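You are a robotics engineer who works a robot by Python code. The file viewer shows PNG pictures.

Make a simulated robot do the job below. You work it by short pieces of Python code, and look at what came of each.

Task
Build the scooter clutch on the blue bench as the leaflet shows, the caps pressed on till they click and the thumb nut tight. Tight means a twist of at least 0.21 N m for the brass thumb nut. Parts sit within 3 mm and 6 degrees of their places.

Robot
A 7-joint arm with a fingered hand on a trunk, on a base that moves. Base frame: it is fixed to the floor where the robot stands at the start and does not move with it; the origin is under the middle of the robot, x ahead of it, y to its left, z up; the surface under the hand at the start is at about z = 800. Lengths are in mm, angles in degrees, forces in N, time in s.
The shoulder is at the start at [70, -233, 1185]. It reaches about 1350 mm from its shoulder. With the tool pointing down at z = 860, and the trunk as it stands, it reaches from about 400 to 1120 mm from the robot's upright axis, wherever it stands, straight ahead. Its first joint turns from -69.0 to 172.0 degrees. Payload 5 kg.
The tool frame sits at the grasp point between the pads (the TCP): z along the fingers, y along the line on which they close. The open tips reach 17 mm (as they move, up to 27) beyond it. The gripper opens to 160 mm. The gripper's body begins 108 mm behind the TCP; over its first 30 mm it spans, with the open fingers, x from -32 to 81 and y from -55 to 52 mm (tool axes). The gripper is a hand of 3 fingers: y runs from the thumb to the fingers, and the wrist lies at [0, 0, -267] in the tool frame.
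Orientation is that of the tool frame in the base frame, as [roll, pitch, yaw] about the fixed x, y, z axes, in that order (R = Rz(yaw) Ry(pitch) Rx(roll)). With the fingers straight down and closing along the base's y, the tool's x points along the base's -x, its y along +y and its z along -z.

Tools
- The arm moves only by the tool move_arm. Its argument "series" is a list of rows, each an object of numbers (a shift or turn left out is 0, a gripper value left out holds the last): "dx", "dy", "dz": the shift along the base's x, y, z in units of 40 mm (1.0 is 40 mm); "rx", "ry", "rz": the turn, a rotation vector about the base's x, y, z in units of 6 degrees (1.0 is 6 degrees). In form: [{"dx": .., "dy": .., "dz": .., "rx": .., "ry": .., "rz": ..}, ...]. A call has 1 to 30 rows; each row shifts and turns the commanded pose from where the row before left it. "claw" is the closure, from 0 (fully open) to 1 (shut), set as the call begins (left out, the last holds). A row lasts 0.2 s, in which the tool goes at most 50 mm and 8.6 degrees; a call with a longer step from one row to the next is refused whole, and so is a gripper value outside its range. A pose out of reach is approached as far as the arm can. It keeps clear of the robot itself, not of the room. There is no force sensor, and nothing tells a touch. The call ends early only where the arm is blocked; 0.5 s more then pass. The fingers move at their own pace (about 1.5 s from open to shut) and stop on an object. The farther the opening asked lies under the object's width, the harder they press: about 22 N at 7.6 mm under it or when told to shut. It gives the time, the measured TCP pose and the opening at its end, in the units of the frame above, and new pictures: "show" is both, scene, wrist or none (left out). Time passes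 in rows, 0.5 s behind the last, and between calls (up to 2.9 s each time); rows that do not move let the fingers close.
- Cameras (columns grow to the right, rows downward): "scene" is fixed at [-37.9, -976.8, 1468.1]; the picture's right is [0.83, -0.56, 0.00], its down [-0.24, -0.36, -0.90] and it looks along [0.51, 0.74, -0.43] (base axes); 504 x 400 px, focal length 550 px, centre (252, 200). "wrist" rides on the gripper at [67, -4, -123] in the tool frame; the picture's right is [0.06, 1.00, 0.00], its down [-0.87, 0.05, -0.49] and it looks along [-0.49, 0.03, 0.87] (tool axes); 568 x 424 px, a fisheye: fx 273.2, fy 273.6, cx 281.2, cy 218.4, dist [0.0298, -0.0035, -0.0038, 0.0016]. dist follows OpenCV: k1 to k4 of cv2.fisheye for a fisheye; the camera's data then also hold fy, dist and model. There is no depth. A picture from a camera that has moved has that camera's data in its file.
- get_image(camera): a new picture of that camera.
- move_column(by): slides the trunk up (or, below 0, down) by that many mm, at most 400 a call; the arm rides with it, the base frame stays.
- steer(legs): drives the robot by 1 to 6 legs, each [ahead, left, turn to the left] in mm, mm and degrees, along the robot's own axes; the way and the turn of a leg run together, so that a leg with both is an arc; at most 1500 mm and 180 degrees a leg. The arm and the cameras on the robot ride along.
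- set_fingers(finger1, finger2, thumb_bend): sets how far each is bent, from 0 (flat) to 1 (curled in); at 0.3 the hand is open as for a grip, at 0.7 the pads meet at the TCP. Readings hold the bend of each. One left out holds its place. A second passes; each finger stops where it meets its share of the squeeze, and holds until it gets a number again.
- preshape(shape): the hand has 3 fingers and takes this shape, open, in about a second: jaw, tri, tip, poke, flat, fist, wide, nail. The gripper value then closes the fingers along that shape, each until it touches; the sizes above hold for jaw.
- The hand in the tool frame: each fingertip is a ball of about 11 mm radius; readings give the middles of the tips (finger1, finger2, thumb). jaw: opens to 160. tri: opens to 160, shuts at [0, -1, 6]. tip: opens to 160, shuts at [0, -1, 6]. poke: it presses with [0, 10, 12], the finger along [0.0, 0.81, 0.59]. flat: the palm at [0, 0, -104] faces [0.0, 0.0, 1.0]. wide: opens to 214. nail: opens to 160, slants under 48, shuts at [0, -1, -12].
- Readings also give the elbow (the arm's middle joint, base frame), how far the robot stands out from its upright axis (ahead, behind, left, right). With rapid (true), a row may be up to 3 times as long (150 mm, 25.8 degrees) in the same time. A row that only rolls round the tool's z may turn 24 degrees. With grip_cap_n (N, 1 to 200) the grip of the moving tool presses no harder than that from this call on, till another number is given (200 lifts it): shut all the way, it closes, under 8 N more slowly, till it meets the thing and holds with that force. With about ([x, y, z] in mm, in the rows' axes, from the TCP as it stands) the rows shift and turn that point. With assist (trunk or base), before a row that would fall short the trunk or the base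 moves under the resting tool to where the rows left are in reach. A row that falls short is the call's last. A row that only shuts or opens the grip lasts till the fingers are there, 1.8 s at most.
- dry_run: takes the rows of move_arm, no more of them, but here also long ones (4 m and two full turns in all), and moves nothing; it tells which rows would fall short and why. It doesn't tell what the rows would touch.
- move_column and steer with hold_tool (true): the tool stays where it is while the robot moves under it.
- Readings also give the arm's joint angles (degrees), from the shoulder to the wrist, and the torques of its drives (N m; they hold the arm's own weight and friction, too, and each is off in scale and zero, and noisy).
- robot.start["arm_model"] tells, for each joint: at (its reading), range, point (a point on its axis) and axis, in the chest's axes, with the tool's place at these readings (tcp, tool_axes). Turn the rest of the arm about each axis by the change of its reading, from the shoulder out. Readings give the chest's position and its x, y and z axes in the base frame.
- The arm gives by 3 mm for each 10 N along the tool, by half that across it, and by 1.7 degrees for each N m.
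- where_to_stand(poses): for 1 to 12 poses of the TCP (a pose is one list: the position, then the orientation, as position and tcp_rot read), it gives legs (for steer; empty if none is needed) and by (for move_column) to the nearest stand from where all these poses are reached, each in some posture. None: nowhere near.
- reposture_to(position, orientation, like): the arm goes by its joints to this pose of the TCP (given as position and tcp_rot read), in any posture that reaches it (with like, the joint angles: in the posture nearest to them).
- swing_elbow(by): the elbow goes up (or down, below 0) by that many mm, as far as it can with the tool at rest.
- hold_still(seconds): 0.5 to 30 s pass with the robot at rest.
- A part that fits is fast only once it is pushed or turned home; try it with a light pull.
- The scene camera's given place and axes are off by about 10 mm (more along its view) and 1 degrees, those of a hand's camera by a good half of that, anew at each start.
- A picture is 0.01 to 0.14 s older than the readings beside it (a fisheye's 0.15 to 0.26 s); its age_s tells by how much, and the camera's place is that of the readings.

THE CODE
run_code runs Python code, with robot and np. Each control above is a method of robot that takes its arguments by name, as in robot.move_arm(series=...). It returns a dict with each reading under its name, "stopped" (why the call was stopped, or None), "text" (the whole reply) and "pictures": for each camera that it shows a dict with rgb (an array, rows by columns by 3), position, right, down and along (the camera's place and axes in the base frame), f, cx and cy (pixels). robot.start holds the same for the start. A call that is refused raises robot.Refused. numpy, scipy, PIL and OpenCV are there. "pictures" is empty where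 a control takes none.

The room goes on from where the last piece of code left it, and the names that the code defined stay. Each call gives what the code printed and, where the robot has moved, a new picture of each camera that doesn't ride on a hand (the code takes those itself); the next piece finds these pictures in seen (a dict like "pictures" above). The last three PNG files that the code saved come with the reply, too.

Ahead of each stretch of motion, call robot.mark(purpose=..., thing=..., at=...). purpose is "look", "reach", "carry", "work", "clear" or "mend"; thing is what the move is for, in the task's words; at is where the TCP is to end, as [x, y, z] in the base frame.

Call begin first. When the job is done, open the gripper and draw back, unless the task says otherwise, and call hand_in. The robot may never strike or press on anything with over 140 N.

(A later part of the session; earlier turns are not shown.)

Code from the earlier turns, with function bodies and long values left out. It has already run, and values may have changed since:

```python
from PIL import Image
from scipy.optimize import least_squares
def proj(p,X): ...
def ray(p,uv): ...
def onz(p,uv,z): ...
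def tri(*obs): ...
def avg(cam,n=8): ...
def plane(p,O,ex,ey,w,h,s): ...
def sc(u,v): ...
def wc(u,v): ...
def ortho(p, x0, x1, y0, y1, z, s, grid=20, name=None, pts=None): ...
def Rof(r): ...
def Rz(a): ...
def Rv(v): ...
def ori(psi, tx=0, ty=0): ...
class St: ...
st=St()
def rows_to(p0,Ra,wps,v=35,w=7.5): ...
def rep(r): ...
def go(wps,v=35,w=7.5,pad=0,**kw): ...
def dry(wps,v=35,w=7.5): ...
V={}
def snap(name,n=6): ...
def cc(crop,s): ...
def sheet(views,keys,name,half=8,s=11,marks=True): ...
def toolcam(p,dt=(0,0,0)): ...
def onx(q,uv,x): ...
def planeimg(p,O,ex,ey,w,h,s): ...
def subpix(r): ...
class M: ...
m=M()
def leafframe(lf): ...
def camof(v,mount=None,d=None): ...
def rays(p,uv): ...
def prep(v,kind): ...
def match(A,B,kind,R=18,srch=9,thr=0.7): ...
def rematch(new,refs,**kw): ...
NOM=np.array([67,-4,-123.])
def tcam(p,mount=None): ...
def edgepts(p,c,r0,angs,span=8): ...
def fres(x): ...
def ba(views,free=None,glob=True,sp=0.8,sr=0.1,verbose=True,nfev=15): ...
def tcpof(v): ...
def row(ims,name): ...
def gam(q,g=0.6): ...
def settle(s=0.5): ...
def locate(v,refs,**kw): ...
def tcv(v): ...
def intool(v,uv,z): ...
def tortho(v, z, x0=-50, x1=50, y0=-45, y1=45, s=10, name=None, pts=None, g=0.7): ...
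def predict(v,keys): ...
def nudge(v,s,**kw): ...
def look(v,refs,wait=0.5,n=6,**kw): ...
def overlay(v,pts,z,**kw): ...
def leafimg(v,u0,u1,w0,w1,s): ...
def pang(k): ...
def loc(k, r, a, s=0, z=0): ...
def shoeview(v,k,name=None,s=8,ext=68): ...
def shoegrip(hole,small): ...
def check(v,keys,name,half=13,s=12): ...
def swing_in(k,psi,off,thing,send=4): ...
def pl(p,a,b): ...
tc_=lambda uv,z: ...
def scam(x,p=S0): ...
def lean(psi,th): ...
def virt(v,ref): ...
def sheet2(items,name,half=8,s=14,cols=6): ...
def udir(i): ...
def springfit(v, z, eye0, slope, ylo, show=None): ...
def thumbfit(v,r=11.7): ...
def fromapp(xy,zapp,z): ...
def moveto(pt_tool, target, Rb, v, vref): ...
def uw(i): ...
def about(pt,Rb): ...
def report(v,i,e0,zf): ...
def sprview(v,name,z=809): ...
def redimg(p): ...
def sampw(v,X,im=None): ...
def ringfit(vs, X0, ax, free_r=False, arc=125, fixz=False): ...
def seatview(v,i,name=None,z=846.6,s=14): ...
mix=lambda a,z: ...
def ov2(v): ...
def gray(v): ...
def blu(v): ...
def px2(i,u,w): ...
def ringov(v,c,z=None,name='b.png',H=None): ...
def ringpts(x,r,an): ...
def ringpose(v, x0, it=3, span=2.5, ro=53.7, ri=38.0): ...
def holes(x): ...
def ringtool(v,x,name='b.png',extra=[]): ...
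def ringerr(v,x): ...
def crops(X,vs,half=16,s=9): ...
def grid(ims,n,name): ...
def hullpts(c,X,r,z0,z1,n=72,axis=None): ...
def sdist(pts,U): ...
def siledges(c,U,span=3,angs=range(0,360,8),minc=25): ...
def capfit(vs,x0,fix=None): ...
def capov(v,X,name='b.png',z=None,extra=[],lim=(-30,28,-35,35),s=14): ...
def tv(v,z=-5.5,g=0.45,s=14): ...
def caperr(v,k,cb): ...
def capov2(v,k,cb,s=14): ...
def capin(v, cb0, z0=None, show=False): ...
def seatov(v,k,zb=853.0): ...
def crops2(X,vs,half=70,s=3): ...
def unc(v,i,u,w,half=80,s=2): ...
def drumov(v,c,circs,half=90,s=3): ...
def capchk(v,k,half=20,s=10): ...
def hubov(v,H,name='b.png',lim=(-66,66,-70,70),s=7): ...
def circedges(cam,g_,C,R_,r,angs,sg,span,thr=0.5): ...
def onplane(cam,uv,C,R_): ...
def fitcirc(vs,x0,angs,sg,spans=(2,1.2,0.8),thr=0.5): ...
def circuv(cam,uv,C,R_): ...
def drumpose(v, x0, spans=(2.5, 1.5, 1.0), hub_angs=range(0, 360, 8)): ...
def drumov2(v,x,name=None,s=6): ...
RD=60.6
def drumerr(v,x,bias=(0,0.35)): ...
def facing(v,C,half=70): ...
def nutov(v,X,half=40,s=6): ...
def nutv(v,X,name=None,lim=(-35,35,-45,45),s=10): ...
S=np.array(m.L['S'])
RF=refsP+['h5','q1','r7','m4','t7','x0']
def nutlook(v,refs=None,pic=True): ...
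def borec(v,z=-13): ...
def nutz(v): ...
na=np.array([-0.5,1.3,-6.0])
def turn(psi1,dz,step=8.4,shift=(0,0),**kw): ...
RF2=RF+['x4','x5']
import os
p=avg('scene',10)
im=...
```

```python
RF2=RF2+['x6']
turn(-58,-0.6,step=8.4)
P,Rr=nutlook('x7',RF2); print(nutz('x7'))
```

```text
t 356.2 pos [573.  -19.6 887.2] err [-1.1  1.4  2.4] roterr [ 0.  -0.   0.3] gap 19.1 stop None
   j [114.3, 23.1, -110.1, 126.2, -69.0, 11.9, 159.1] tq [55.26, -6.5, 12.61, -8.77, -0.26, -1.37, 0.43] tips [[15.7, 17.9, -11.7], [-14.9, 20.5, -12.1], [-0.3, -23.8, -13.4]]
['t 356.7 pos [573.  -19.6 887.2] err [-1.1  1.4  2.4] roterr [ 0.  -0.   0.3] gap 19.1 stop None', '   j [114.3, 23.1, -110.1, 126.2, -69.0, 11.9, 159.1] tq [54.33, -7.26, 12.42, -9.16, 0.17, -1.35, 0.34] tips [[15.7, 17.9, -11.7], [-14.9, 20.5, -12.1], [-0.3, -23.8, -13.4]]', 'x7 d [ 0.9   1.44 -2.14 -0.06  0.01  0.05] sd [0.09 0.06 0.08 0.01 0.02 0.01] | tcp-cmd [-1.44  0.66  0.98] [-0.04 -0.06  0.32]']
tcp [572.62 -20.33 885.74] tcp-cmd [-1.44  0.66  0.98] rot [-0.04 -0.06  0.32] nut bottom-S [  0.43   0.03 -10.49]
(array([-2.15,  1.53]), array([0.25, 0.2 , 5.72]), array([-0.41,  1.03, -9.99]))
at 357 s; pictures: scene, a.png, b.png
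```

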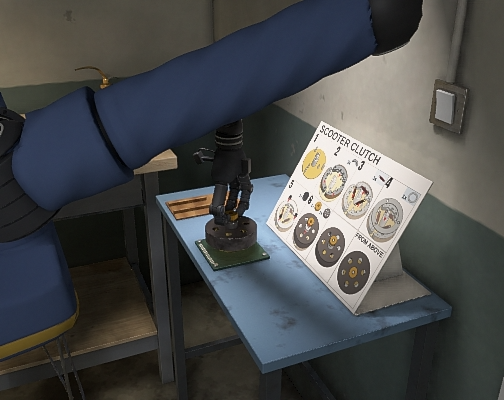

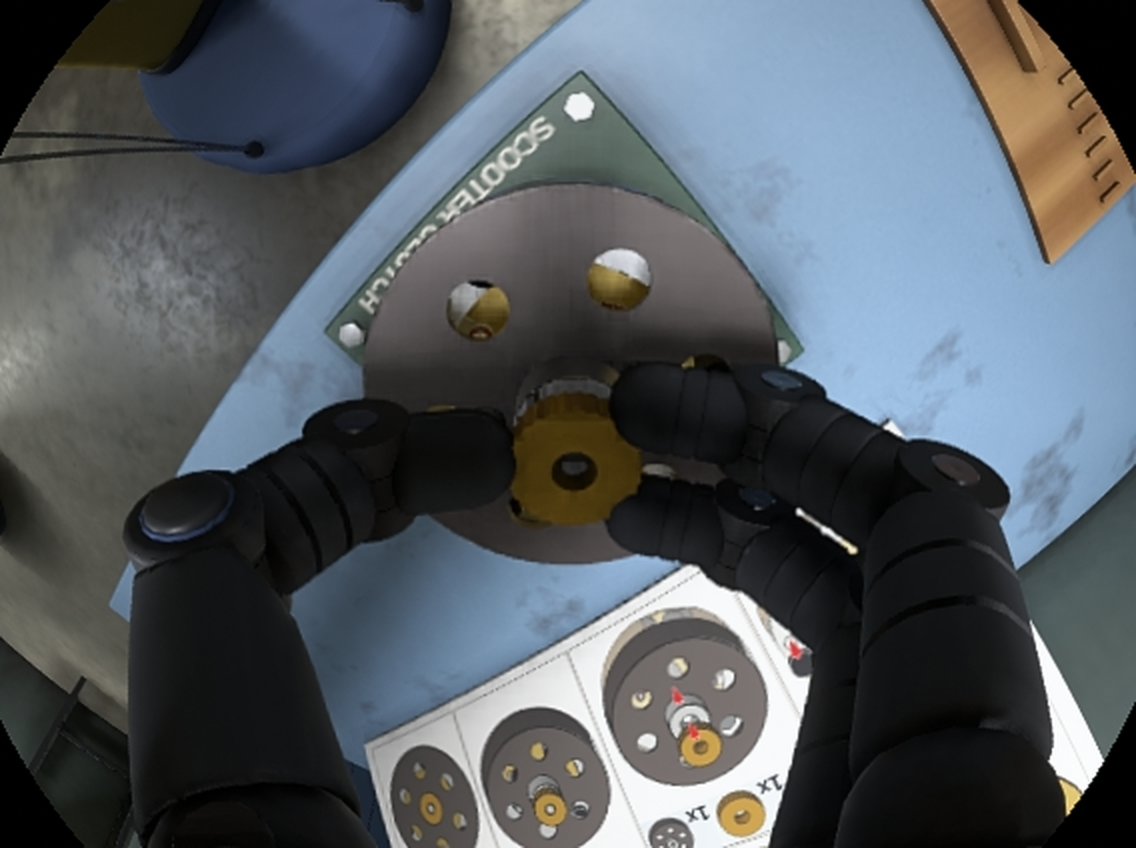

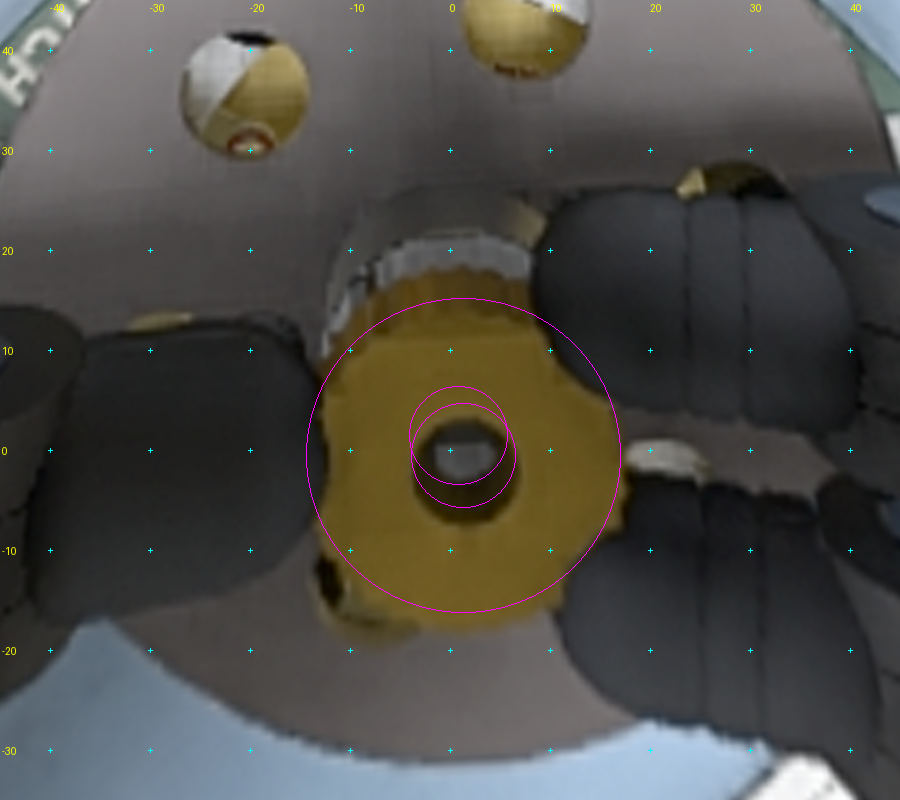

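```python
def tq(n=8):
    T=[]
    for i in range(n):
        r=robot.get_image(camera='scene')
        if 'joint torques' not in r: r=robot.hold_still(seconds=0.5)
        T.append(r['joint torques'])
    T=np.array(T); print('tq mean',T.mean(0).round(2),'sd',T.std(0).round(2)); return T
T=tq(10); print(T[:,6])
ims=[tortho(v,-13,x0=-22,x1=32,y0=-17,y1=18,s=10,g=0.55) for v in ['x4','x5','x6','x7']]
row(ims,'a.png')
```

```text
tq mean [54.78 -6.5  12.45 -9.1  -0.28 -1.25  0.26] sd [0.61 0.47 0.56 0.74 0.07 0.07 0.08]
[0.1  0.24 0.26 0.4  0.23 0.23 0.27 0.26 0.27 0.38]
at 362 s; pictures: scene, a.png
```

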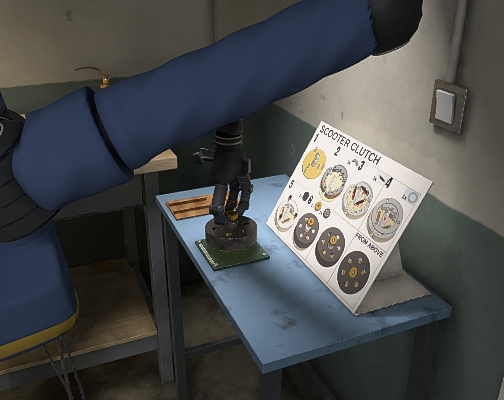

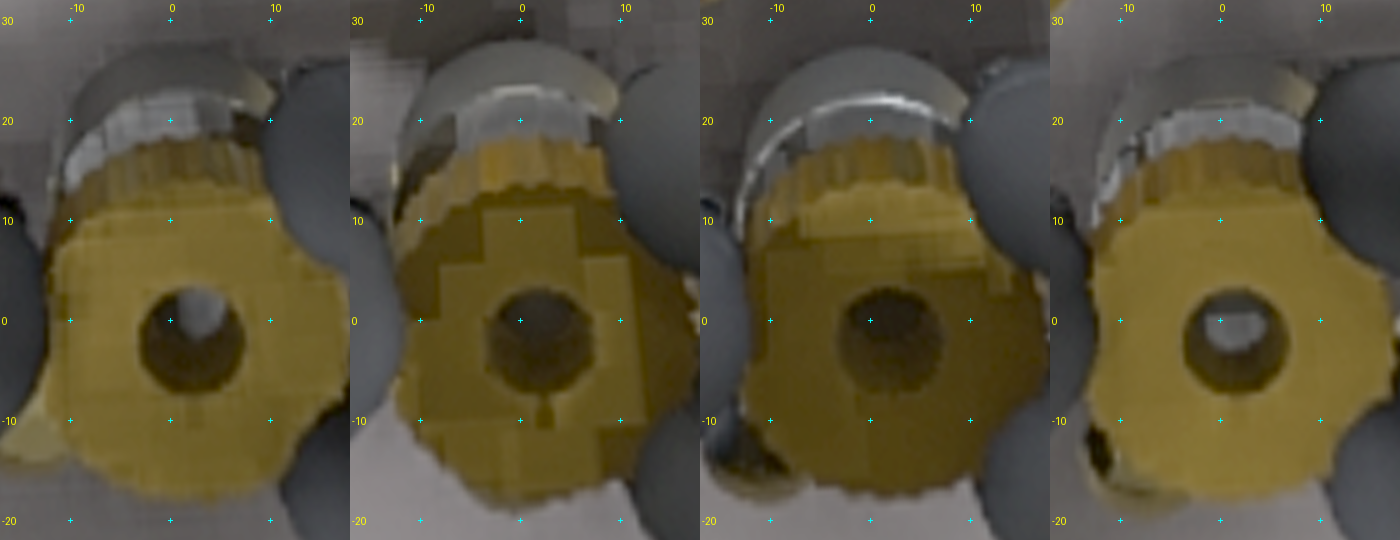

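```python
def drumw(v,c0=None,ph=47.6,zf=867.6,freez=False):
    # drum in the base frame from its holes and rim
    q=camof(v); g_=gray(q['rgb']); P,Rr=tcpof(v); ax=np.degrees(np.arctan2(Rr[1,0],Rr[0,0]))
    x=np.r_[(S[:2] if c0 is None else c0),ph,zf]; I=np.eye(3)
    def circs(x):
        out=[]
        for k in range(6):
            a=x[2]+60*k; d=(a-ax+180)%360-180
            if abs(d)<50: out.append((np.array([x[0]+37.75*np.cos(np.radians(a)),x[1]+37.75*np.sin(np.radians(a)),x[3]]),8.32,range(0,360,12)))
        out.append((np.array([x[0],x[1],x[3]]),RD,list(np.arange(-35,36,3)+ax+180)))
        return out
    ks=len(circs(x))
    for sp in (2.5,1.5,1.0):
        cs=circs(x); E=[circedges(q,g_,c,I,r,an,0,sp,0.35) for c,r,an in cs]; x0=x.copy()
        def res(y):
            y=np.r_[y[:3],y[3] if freez else zf]; o=[]
            for e,(c,r,an) in zip(E,cs):
                cc=np.r_[y[:2]+(Rz(y[2]-x0[2])@np.r_[c[:2]-x0[:2],0])[:2],y[3]]
                if len(e): o.append(np.linalg.norm(circuv(q,e,cc,I),axis=1)-r)
            return np.concatenate(o)
        f=least_squares(res,x,loss='soft_l1',f_scale=0.12); x=np.r_[f.x[:3],f.x[3] if freez else zf]
    print(v,'drum centre-S',(x[:2]-S[:2]).round(2),'phase',x[2].round(2),'z',x[3].round(2),[len(e) for e in E],np.median(np.abs(f.fun)).round(2)); return x
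for v in ['x0','x2','x4','x5','x6','x7']:
    drumw(v); drumw(v,freez=True)
```

```text
x0 drum centre-S [1.08 0.57] phase 47.71 z 867.6 [29, 30, 17] 0.18
x0 drum centre-S [0.97 0.41] phase 47.58 z 867.13 [29, 30, 16] 0.16
x2 drum centre-S [0.99 0.61] phase 47.63 z 867.6 [28, 29, 19] 0.2
x2 drum centre-S [0.9  0.45] phase 47.53 z 867.19 [29, 29, 19] 0.16
x4 drum centre-S [1.12 0.74] phase 47.73 z 867.6 [28, 29, 19] 0.18
x4 drum centre-S [0.97 0.55] phase 47.56 z 867.15 [29, 29, 20] 0.15
x5 drum centre-S [ 0.95 -1.65] phase 50.13 z 867.6 [29, 19] 0.23
x5 drum centre-S [ 0.95 -1.74] phase 50.27 z 867.61 [28, 17] 0.22
x6 drum centre-S [ 0.18 -0.46] phase 47.62 z 867.6 [25, 26, 21] 0.23
x6 drum centre-S [ 0.31 -0.19] phase 47.59 z 867.19 [24, 23, 21] 0.17
x7 drum centre-S [0.7  0.68] phase 47.72 z 867.6 [27, 28, 22] 0.22
x7 drum centre-S [0.79 0.46] phase 47.67 z 867.15 [28, 25, 22] 0.2
at 362 s; pictures: none, as the robot has not moved
```

```python
for k in list(V)[-45:]:
    if 'tips' in V[k]: print(k,np.array(V[k]['tips']).round(1).tolist(),V[k]['cp'].round(1))
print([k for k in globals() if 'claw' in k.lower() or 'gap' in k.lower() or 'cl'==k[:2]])
```

```text
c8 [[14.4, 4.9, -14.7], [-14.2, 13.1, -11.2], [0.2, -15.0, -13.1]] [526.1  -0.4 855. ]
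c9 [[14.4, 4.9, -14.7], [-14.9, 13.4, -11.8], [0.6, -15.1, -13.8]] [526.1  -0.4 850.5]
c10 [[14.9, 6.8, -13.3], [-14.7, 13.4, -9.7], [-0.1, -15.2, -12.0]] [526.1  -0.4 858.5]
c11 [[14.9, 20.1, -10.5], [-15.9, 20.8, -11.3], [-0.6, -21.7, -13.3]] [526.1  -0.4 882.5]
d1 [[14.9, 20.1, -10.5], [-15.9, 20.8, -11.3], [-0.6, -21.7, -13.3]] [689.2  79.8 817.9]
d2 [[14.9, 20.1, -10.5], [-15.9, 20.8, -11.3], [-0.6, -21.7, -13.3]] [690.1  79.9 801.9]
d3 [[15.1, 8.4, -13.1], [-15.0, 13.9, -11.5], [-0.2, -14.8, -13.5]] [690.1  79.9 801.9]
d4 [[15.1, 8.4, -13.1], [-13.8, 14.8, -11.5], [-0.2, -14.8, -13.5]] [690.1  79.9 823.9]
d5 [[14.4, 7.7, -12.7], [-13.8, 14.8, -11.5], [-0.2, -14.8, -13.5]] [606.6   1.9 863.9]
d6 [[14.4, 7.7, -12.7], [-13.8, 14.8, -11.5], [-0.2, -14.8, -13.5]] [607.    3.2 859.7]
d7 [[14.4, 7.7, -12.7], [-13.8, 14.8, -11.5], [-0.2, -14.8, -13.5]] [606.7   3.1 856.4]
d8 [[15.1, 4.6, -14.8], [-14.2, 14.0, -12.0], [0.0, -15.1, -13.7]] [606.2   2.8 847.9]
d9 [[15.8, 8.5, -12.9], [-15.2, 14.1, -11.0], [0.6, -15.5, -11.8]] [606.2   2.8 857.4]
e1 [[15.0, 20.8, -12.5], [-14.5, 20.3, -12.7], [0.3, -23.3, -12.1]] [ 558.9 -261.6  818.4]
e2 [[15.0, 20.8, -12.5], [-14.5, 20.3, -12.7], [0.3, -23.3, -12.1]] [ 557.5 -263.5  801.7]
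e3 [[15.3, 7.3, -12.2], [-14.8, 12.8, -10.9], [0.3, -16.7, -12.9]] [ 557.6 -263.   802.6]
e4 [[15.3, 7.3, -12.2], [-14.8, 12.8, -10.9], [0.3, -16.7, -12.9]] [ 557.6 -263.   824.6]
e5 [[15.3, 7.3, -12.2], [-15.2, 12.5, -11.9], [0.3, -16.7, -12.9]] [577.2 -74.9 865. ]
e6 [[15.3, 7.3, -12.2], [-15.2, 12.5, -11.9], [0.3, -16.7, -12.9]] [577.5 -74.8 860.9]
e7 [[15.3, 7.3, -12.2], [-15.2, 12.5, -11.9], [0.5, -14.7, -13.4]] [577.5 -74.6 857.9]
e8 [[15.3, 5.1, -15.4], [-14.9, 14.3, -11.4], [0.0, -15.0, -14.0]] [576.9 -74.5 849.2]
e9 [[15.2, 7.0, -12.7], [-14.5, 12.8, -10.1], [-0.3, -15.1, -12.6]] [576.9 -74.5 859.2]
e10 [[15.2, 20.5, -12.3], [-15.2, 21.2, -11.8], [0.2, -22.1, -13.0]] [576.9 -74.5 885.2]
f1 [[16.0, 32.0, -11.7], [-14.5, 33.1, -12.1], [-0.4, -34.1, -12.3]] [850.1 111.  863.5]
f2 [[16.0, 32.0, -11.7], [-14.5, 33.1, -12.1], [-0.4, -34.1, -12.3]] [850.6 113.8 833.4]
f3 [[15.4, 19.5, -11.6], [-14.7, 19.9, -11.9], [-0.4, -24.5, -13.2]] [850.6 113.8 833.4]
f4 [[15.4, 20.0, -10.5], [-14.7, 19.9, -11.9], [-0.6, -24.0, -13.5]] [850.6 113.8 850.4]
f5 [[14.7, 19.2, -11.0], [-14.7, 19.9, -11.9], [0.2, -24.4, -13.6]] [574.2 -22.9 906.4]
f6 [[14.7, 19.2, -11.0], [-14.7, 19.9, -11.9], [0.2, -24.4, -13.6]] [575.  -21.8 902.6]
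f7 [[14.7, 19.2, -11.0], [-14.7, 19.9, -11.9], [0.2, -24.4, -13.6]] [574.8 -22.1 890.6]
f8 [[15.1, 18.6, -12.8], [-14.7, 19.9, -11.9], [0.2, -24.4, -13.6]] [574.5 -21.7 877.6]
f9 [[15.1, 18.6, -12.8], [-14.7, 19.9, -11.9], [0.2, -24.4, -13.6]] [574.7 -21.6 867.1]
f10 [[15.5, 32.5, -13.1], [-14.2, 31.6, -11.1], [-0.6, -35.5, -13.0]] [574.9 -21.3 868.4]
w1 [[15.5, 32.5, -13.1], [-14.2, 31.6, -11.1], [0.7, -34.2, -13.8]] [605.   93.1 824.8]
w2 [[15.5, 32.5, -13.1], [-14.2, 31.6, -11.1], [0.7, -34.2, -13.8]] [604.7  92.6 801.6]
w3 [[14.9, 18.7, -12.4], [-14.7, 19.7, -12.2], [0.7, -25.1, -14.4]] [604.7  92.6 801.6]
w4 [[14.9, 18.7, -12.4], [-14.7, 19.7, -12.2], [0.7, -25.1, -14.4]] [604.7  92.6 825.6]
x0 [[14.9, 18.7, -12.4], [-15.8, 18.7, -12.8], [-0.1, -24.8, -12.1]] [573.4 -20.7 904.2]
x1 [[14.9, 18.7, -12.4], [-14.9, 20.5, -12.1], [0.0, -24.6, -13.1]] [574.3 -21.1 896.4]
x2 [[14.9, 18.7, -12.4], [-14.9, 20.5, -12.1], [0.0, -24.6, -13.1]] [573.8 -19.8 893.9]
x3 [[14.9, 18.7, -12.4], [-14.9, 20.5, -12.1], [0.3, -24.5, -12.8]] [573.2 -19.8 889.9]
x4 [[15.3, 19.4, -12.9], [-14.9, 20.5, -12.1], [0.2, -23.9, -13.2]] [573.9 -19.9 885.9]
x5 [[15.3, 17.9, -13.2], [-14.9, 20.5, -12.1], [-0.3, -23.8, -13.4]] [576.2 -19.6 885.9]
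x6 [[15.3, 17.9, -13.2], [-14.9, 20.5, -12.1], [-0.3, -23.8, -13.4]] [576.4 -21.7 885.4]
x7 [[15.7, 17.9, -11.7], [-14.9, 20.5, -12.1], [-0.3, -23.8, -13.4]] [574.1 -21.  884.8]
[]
at 362 s; pictures: none, as the robot has not moved
```

```python
def roll(psi1,dz=0,shift=(0,0),step=23.0,pre=0,post=0,**kw):
    n=int(np.ceil(abs(psi1-st.psi)/step)); d=np.array([shift[0],shift[1],dz],float)
    rows=[{'dx':0.0}]*pre+[dict(dx=float(d[0]/n/40),dy=float(d[1]/n/40),dz=float(d[2]/n/40),rz=float((psi1-st.psi)/n/6)) for i in range(n)]+[{'dx':0.0}]*post
    r=robot.move_arm(series=rows,about=[float(x) for x in st.R@na],**kw)
    if r['stopped']: print(r['text'])
    st.ax=st.ax+d; st.psi=psi1; st.R=ori(psi1); st.p=st.ax-st.R@na; rep(r); return r
robot.mark(purpose='work',thing='thumb nut',at=[573.5,-20.5,887])
try:
    roll(262,dz=3.0,pre=1,claw=0.77)
    P,Rr=nutlook('x8',RF2+['x7']); print(nutz('x8'))
except robot.Refused as e: print('refused',e)
```

```text
t 366.4 pos [572.1 -18.4 887.2] err [-2.1  1.6 -0.6] roterr [0.17 0.48 0.3 ] gap 35.4 stop None
   j [127.9, 16.3, -127.2, 126.9, -49.5, 15.8, -158.2] tq [53.54, -5.75, 11.03, -10.98, -0.13, -1.11, 0.38] tips [[15.2, 29.6, -11.8], [-15.4, 29.0, -11.6], [0.2, -31.0, -12.7]]
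['t 367.0 pos [571.9 -18.3 887.3] err [-2.3  1.7 -0.5] roterr [0.17 0.48 0.2 ] gap 35.4 stop None', '   j [127.9, 16.3, -127.2, 126.9, -49.5, 15.8, -158.1] tq [52.79, -4.64, 10.27, -10.58, 0.0, -0.75, 0.42] tips [[15.2, 29.6, -11.8], [-15.4, 29.0, -11.6], [0.2, -31.0, -12.7]]', 'x8 d [-0.89  0.42 -0.76 -0.06  0.07  0.12] sd [0.08 0.05 0.06 0.01 0.02 0.01] | tcp-cmd [-3.    0.79 -0.86] [-0.02  0.38  0.22]']
tcp [571.21 -19.26 886.9 ] tcp-cmd [-3.    0.79 -0.86] rot [-0.02  0.38  0.22] nut bottom-S [-1.19  0.08 -9.34]
(array([-1.1 ,  2.97]), array([ 0.4 , -0.01,  5.1 ]), array([-0.53,  2.52, -8.85]))
at 367 s; pictures: scene, a.png, b.png
```

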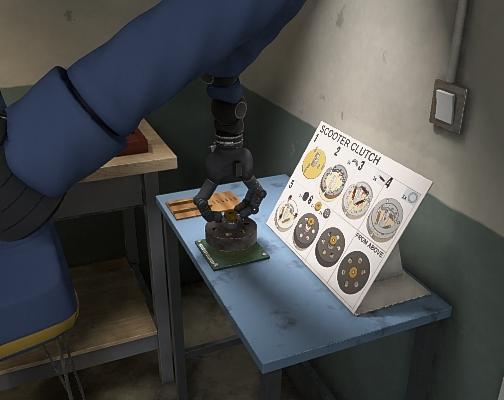

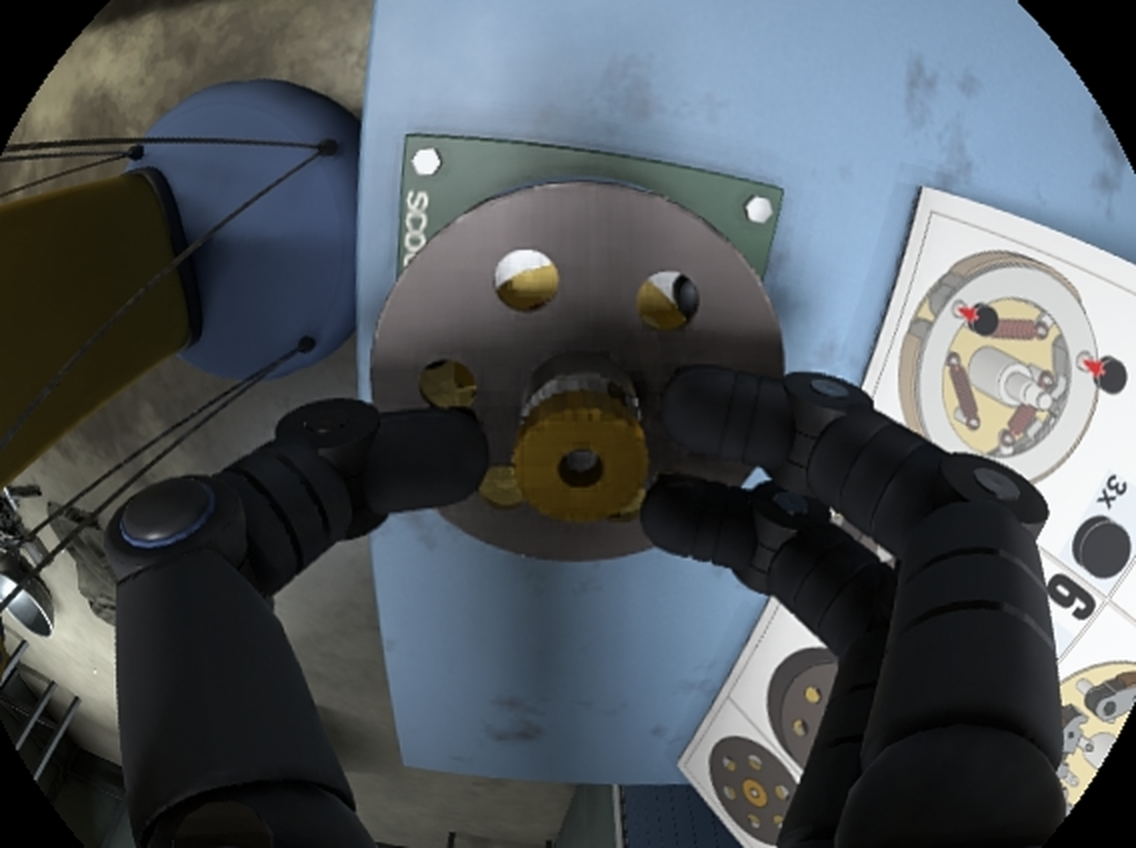

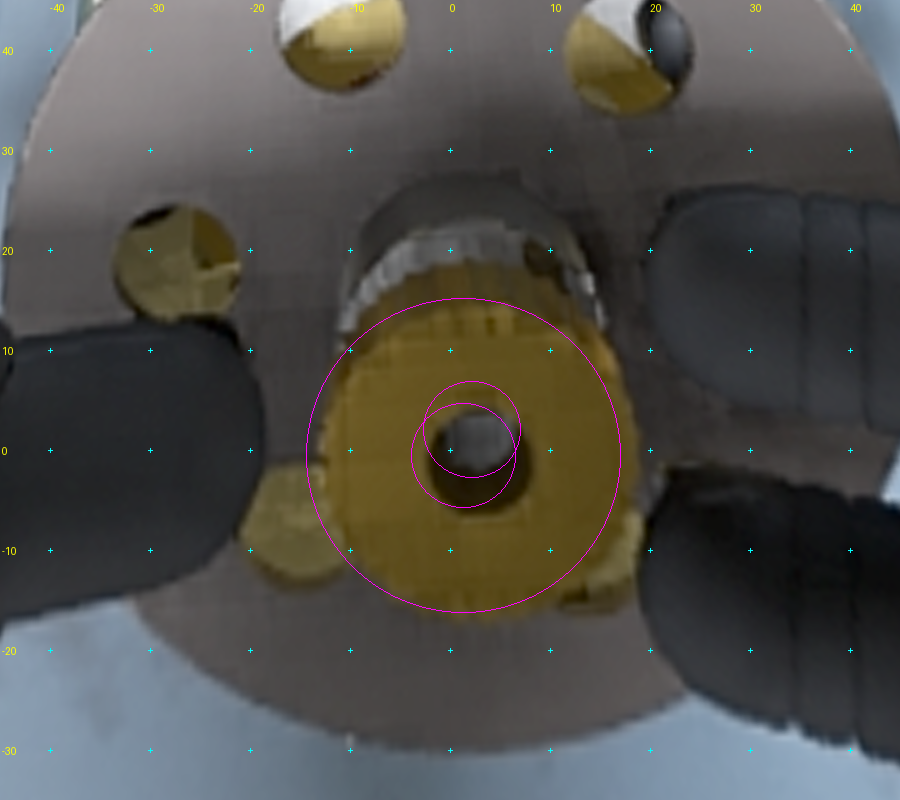

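```python
def grip(cap,shift=(0,0,0)):
    d=np.array(shift,float)
    rows=([dict(dx=float(d[0]/40),dy=float(d[1]/40),dz=float(d[2]/40))] if np.any(d) else [])+[{'dx':0.0}]*2
    r=robot.move_arm(series=rows,claw=1,grip_cap_n=cap); st.ax=st.ax+d; st.p=st.p+d; rep(r); return r
RF3=RF2+['x7','x8']
grip(14,(0.8,0,0))
roll(-58,dz=-2.5,step=18,shift=(-0.5,0))
P,Rr=nutlook('x9',RF3); print(nutz('x9'))
```

```text
t 368.5 pos [573.7 -17.8 885.9] err [-1.3  2.2 -1.9] roterr [0.07 0.5  0.1 ] gap 21.3 stop None
   j [127.8, 16.3, -127.2, 126.7, -49.6, 15.8, -158.2] tq [53.62, -5.48, 11.03, -10.12, -0.13, -0.44, 0.13] tips [[14.5, 18.8, -12.4], [-14.4, 20.1, -12.0], [0.1, -24.4, -13.8]]
t 372.5 pos [572.6 -18.7 885.8] err [-1.8  2.3  0.5] roterr [0.03 0.14 0.1 ] gap 19.6 stop None
   j [114.0, 23.0, -110.4, 126.0, -68.7, 11.8, 159.0] tq [55.97, -5.42, 15.33, -9.09, 0.01, -1.51, 0.31] tips [[14.9, 18.2, -11.7], [-14.9, 19.4, -12.0], [0.0, -24.8, -13.1]]
['t 373.0 pos [572.6 -18.7 885.9] err [-1.8  2.3  0.6] roterr [-0.02  0.22  0.4 ] gap 19.5 stop None', '   j [114.1, 23.0, -110.4, 126.0, -68.7, 11.8, 158.7] tq [57.75, -6.81, 13.22, -10.78, -0.01, -1.59, 0.23] tips [[14.9, 18.2, -11.7], [-14.9, 19.4, -12.0], [0.0, -24.8, -13.1]]', 'x9 d [-0.46 -1.02 -0.43 -0.04  0.03  0.03] sd [0.08 0.06 0.08 0.01 0.02 0.01] | tcp-cmd [-1.08  0.89 -0.33] [0.03 0.15 0.38]']
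tcp [573.28 -20.09 884.93] tcp-cmd [-1.08  0.89 -0.33] rot [0.03 0.15 0.38] nut bottom-S [  1.09   0.27 -11.3 ]
(array([-1.52,  0.73]), array([0.24, 0.18, 4.26]), array([ -0.22,   0.31, -10.8 ]))
at 373 s; pictures: scene, a.png, b.png
```

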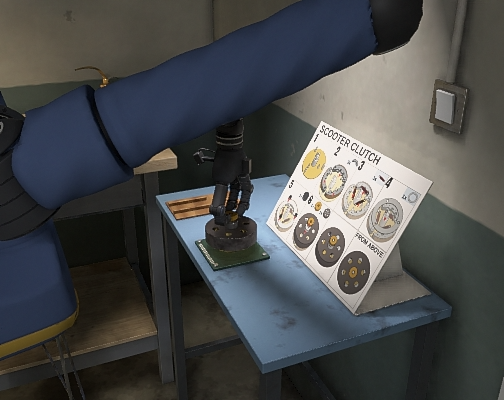

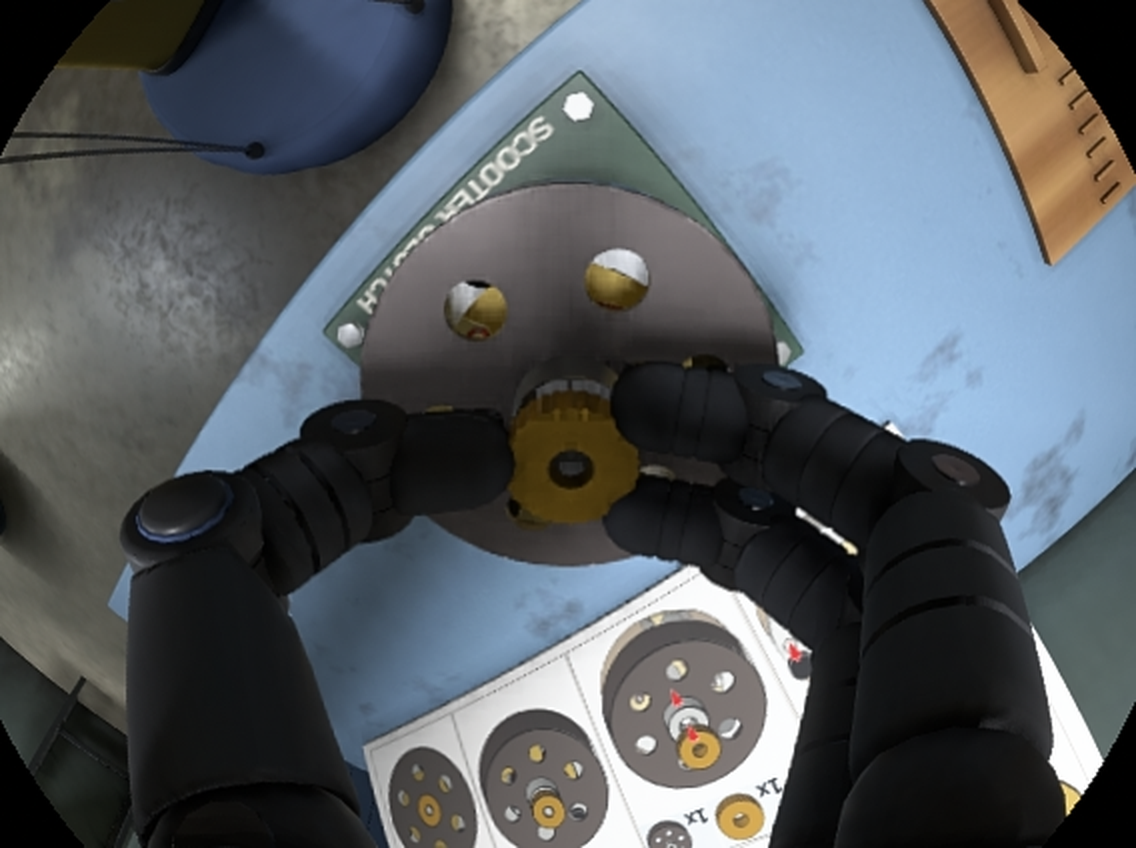

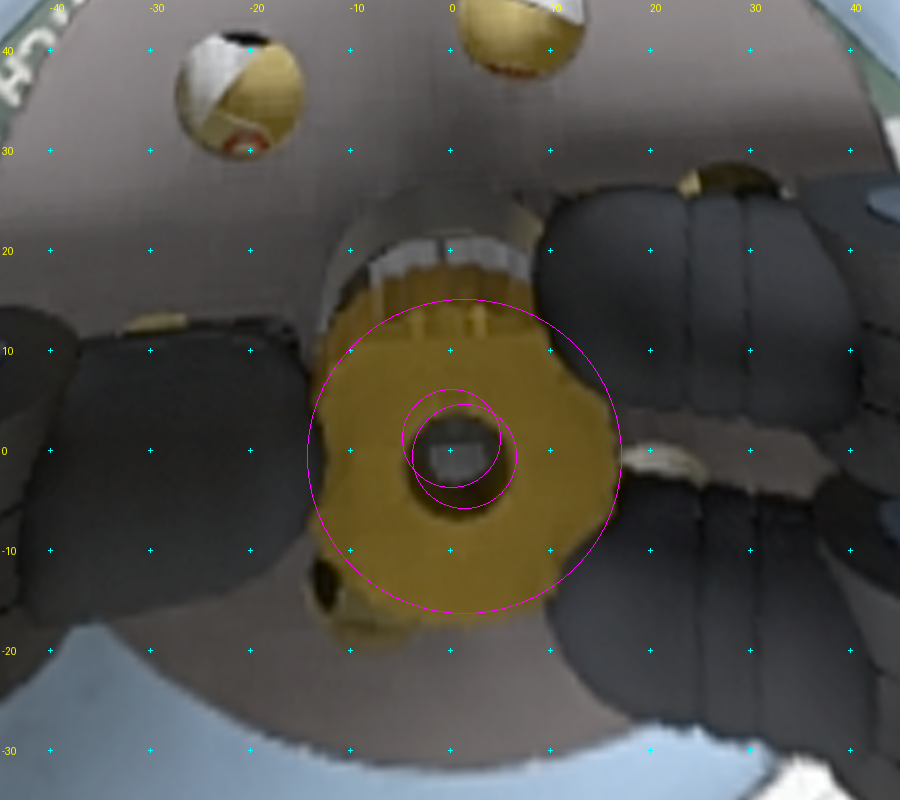

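```python
roll(262,dz=1.3,pre=1,shift=(0.3,0),claw=0.77)
grip(14)
roll(-58,dz=-2.3,step=18,shift=(-0.5,0))
P,Rr=nutlook('x10',RF3+['x9']); print(nutz('x10'))
```

```text
t 377.8 pos [573.6 -18.2 887.9] err [-1.2  1.8  1.3] roterr [-0.03  0.51  0.6 ] gap 36.5 stop None
   j [128.0, 16.2, -127.2, 126.6, -49.6, 16.0, -158.6] tq [52.66, -4.52, 10.01, -9.3, 0.06, -0.66, 0.45] tips [[14.9, 28.6, -10.9], [-14.8, 27.6, -12.2], [0.1, -30.2, -13.9]]
t 379.1 pos [573.8 -18.  887.8] err [-1.   2.   1.2] roterr [-0.04  0.41  0.1 ] gap 22.0 stop None
   j [128.0, 16.2, -127.2, 126.6, -49.6, 16.0, -158.3] tq [53.74, -5.34, 10.78, -9.85, -0.35, -0.94, 0.37] tips [[14.9, 16.7, -10.9], [-14.7, 20.8, -11.9], [0.2, -25.8, -12.9]]
t 383.1 pos [572.3 -18.2 886.4] err [-1.9  2.8  2.1] roterr [-0.05  0.08 -0.  ] gap 19.5 stop None
   j [114.5, 22.9, -110.4, 126.1, -68.7, 12.1, 159.4] tq [55.32, -5.64, 11.03, -9.14, -1.13, -1.06, 0.14] tips [[15.3, 16.4, -11.8], [-14.8, 19.9, -11.8], [-0.8, -25.7, -13.9]]
['t 383.7 pos [572.4 -18.2 886.3] err [-1.8  2.8  2. ] roterr [-0.11  0.17  0.1 ] gap 19.5 stop None', '   j [114.5, 22.9, -110.4, 126.1, -68.7, 12.1, 159.3] tq [55.29, -5.2, 11.78, -9.46, -1.04, -1.3, 0.35] tips [[15.3, 16.4, -11.8], [-14.8, 19.9, -11.8], [-0.8, -25.7, -13.9]]', 'x10 d [ 0.29 -1.17 -1.55 -0.02  0.04  0.03] sd [0.06 0.05 0.07 0.01 0.02 0.01] | tcp-cmd [-1.66  1.69  1.25] [-0.11  0.06  0.13]']
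tcp [572.49 -19.3  885.51] tcp-cmd [-1.66  1.69  1.25] rot [-0.11  0.06  0.13] nut bottom-S [  0.3    1.05 -10.72]
(array([-1.29,  0.8 ]), array([0.2 , 0.15, 2.73]), array([ -1.34,   0.56, -10.22]))
at 384 s; pictures: scene, a.png, b.png
```

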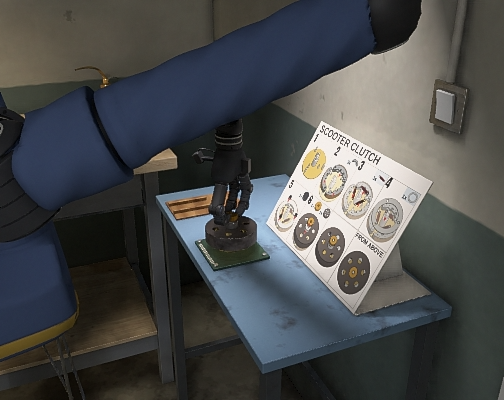

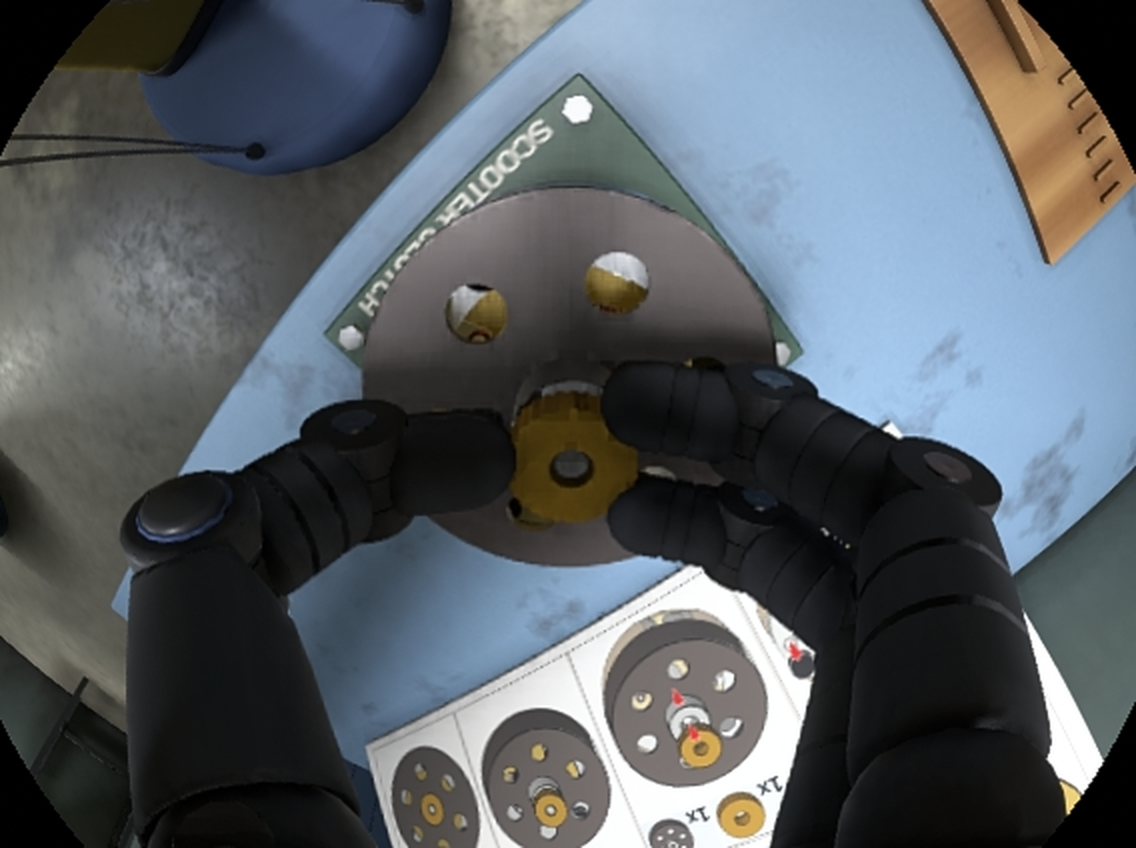

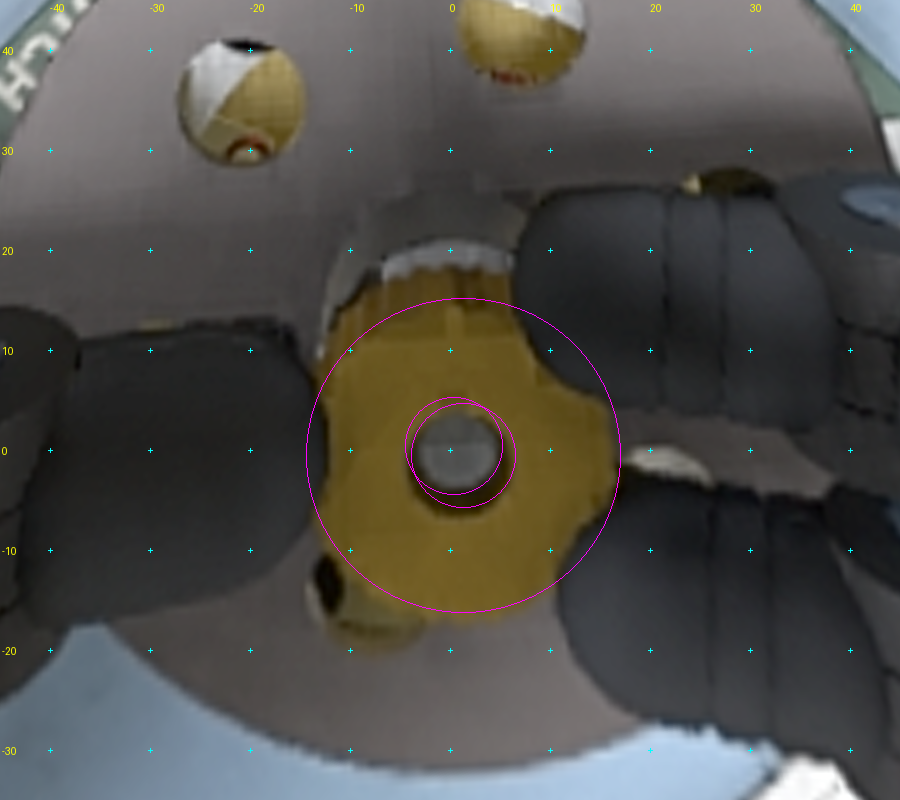

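```python
roll(262,dz=0.0,pre=1,shift=(0.5,-0.6),claw=0.77)
grip(14)
roll(-58,dz=-1.8,step=18,shift=(-0.5,0))
P,Rr=nutlook('x11',RF3+['x9','x10']); print(nutz('x11'))
```

```text
t 388.6 pos [572.2 -18.6 884.9] err [-2.6  2.   0.6] roterr [0.05 0.4  0.4 ] gap 37.3 stop None
   j [127.4, 16.3, -127.0, 126.8, -49.9, 15.4, -158.4] tq [51.74, -4.22, 11.06, -11.19, -0.12, -1.1, 0.23] tips [[14.9, 29.3, -11.9], [-14.2, 29.3, -11.8], [0.1, -30.3, -12.7]]
t 389.9 pos [572.8 -19.  884.6] err [-2.   1.6  0.3] roterr [0.05 0.4  0.3 ] gap 22.5 stop None
   j [127.4, 16.3, -127.0, 126.8, -49.9, 15.3, -158.3] tq [53.49, -3.81, 10.08, -10.26, -0.14, -0.76, 0.08] tips [[15.5, 19.7, -12.3], [-15.3, 21.4, -12.5], [0.9, -22.6, -14.4]]
t 394.0 pos [571.7 -20.6 882.1] err [-2.5  1.  -0.4] roterr [ 0.06  0.28 -0.2 ] gap 20.6 stop None
   j [114.1, 23.1, -110.1, 126.1, -68.9, 12.0, 159.5] tq [58.34, -6.24, 15.9, -9.7, 0.34, -2.31, 0.22] tips [[14.5, 19.4, -11.7], [-15.0, 19.6, -11.4], [-0.2, -23.2, -14.2]]
['t 394.6 pos [571.7 -20.6 882.1] err [-2.5  1.  -0.4] roterr [ 0.12  0.19 -0.2 ] gap 20.6 stop None', '   j [114.1, 23.1, -110.1, 126.1, -68.9, 11.9, 159.5] tq [56.69, -6.83, 14.57, -9.57, 0.35, -1.89, 0.33] tips [[14.5, 19.4, -11.7], [-15.0, 19.6, -11.4], [0.6, -23.6, -13.8]]', 'x11 d [-0.61 -0.57 -0.81 -0.05 -0.14  0.04] sd [0.06 0.05 0.06 0.01 0.02 0.01] | tcp-cmd [-1.87  1.07  0.62] [ 0.03  0.11 -0.16]']
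tcp [572.29 -20.52 883.08] tcp-cmd [-1.87  1.07  0.62] rot [ 0.03  0.11 -0.16] nut bottom-S [  0.1   -0.17 -13.16]
(array([-1.14,  1.74]), array([0.21, 0.17, 1.57]), array([ -0.38,   1.38, -12.66]))
at 395 s; pictures: scene, a.png, b.png
```

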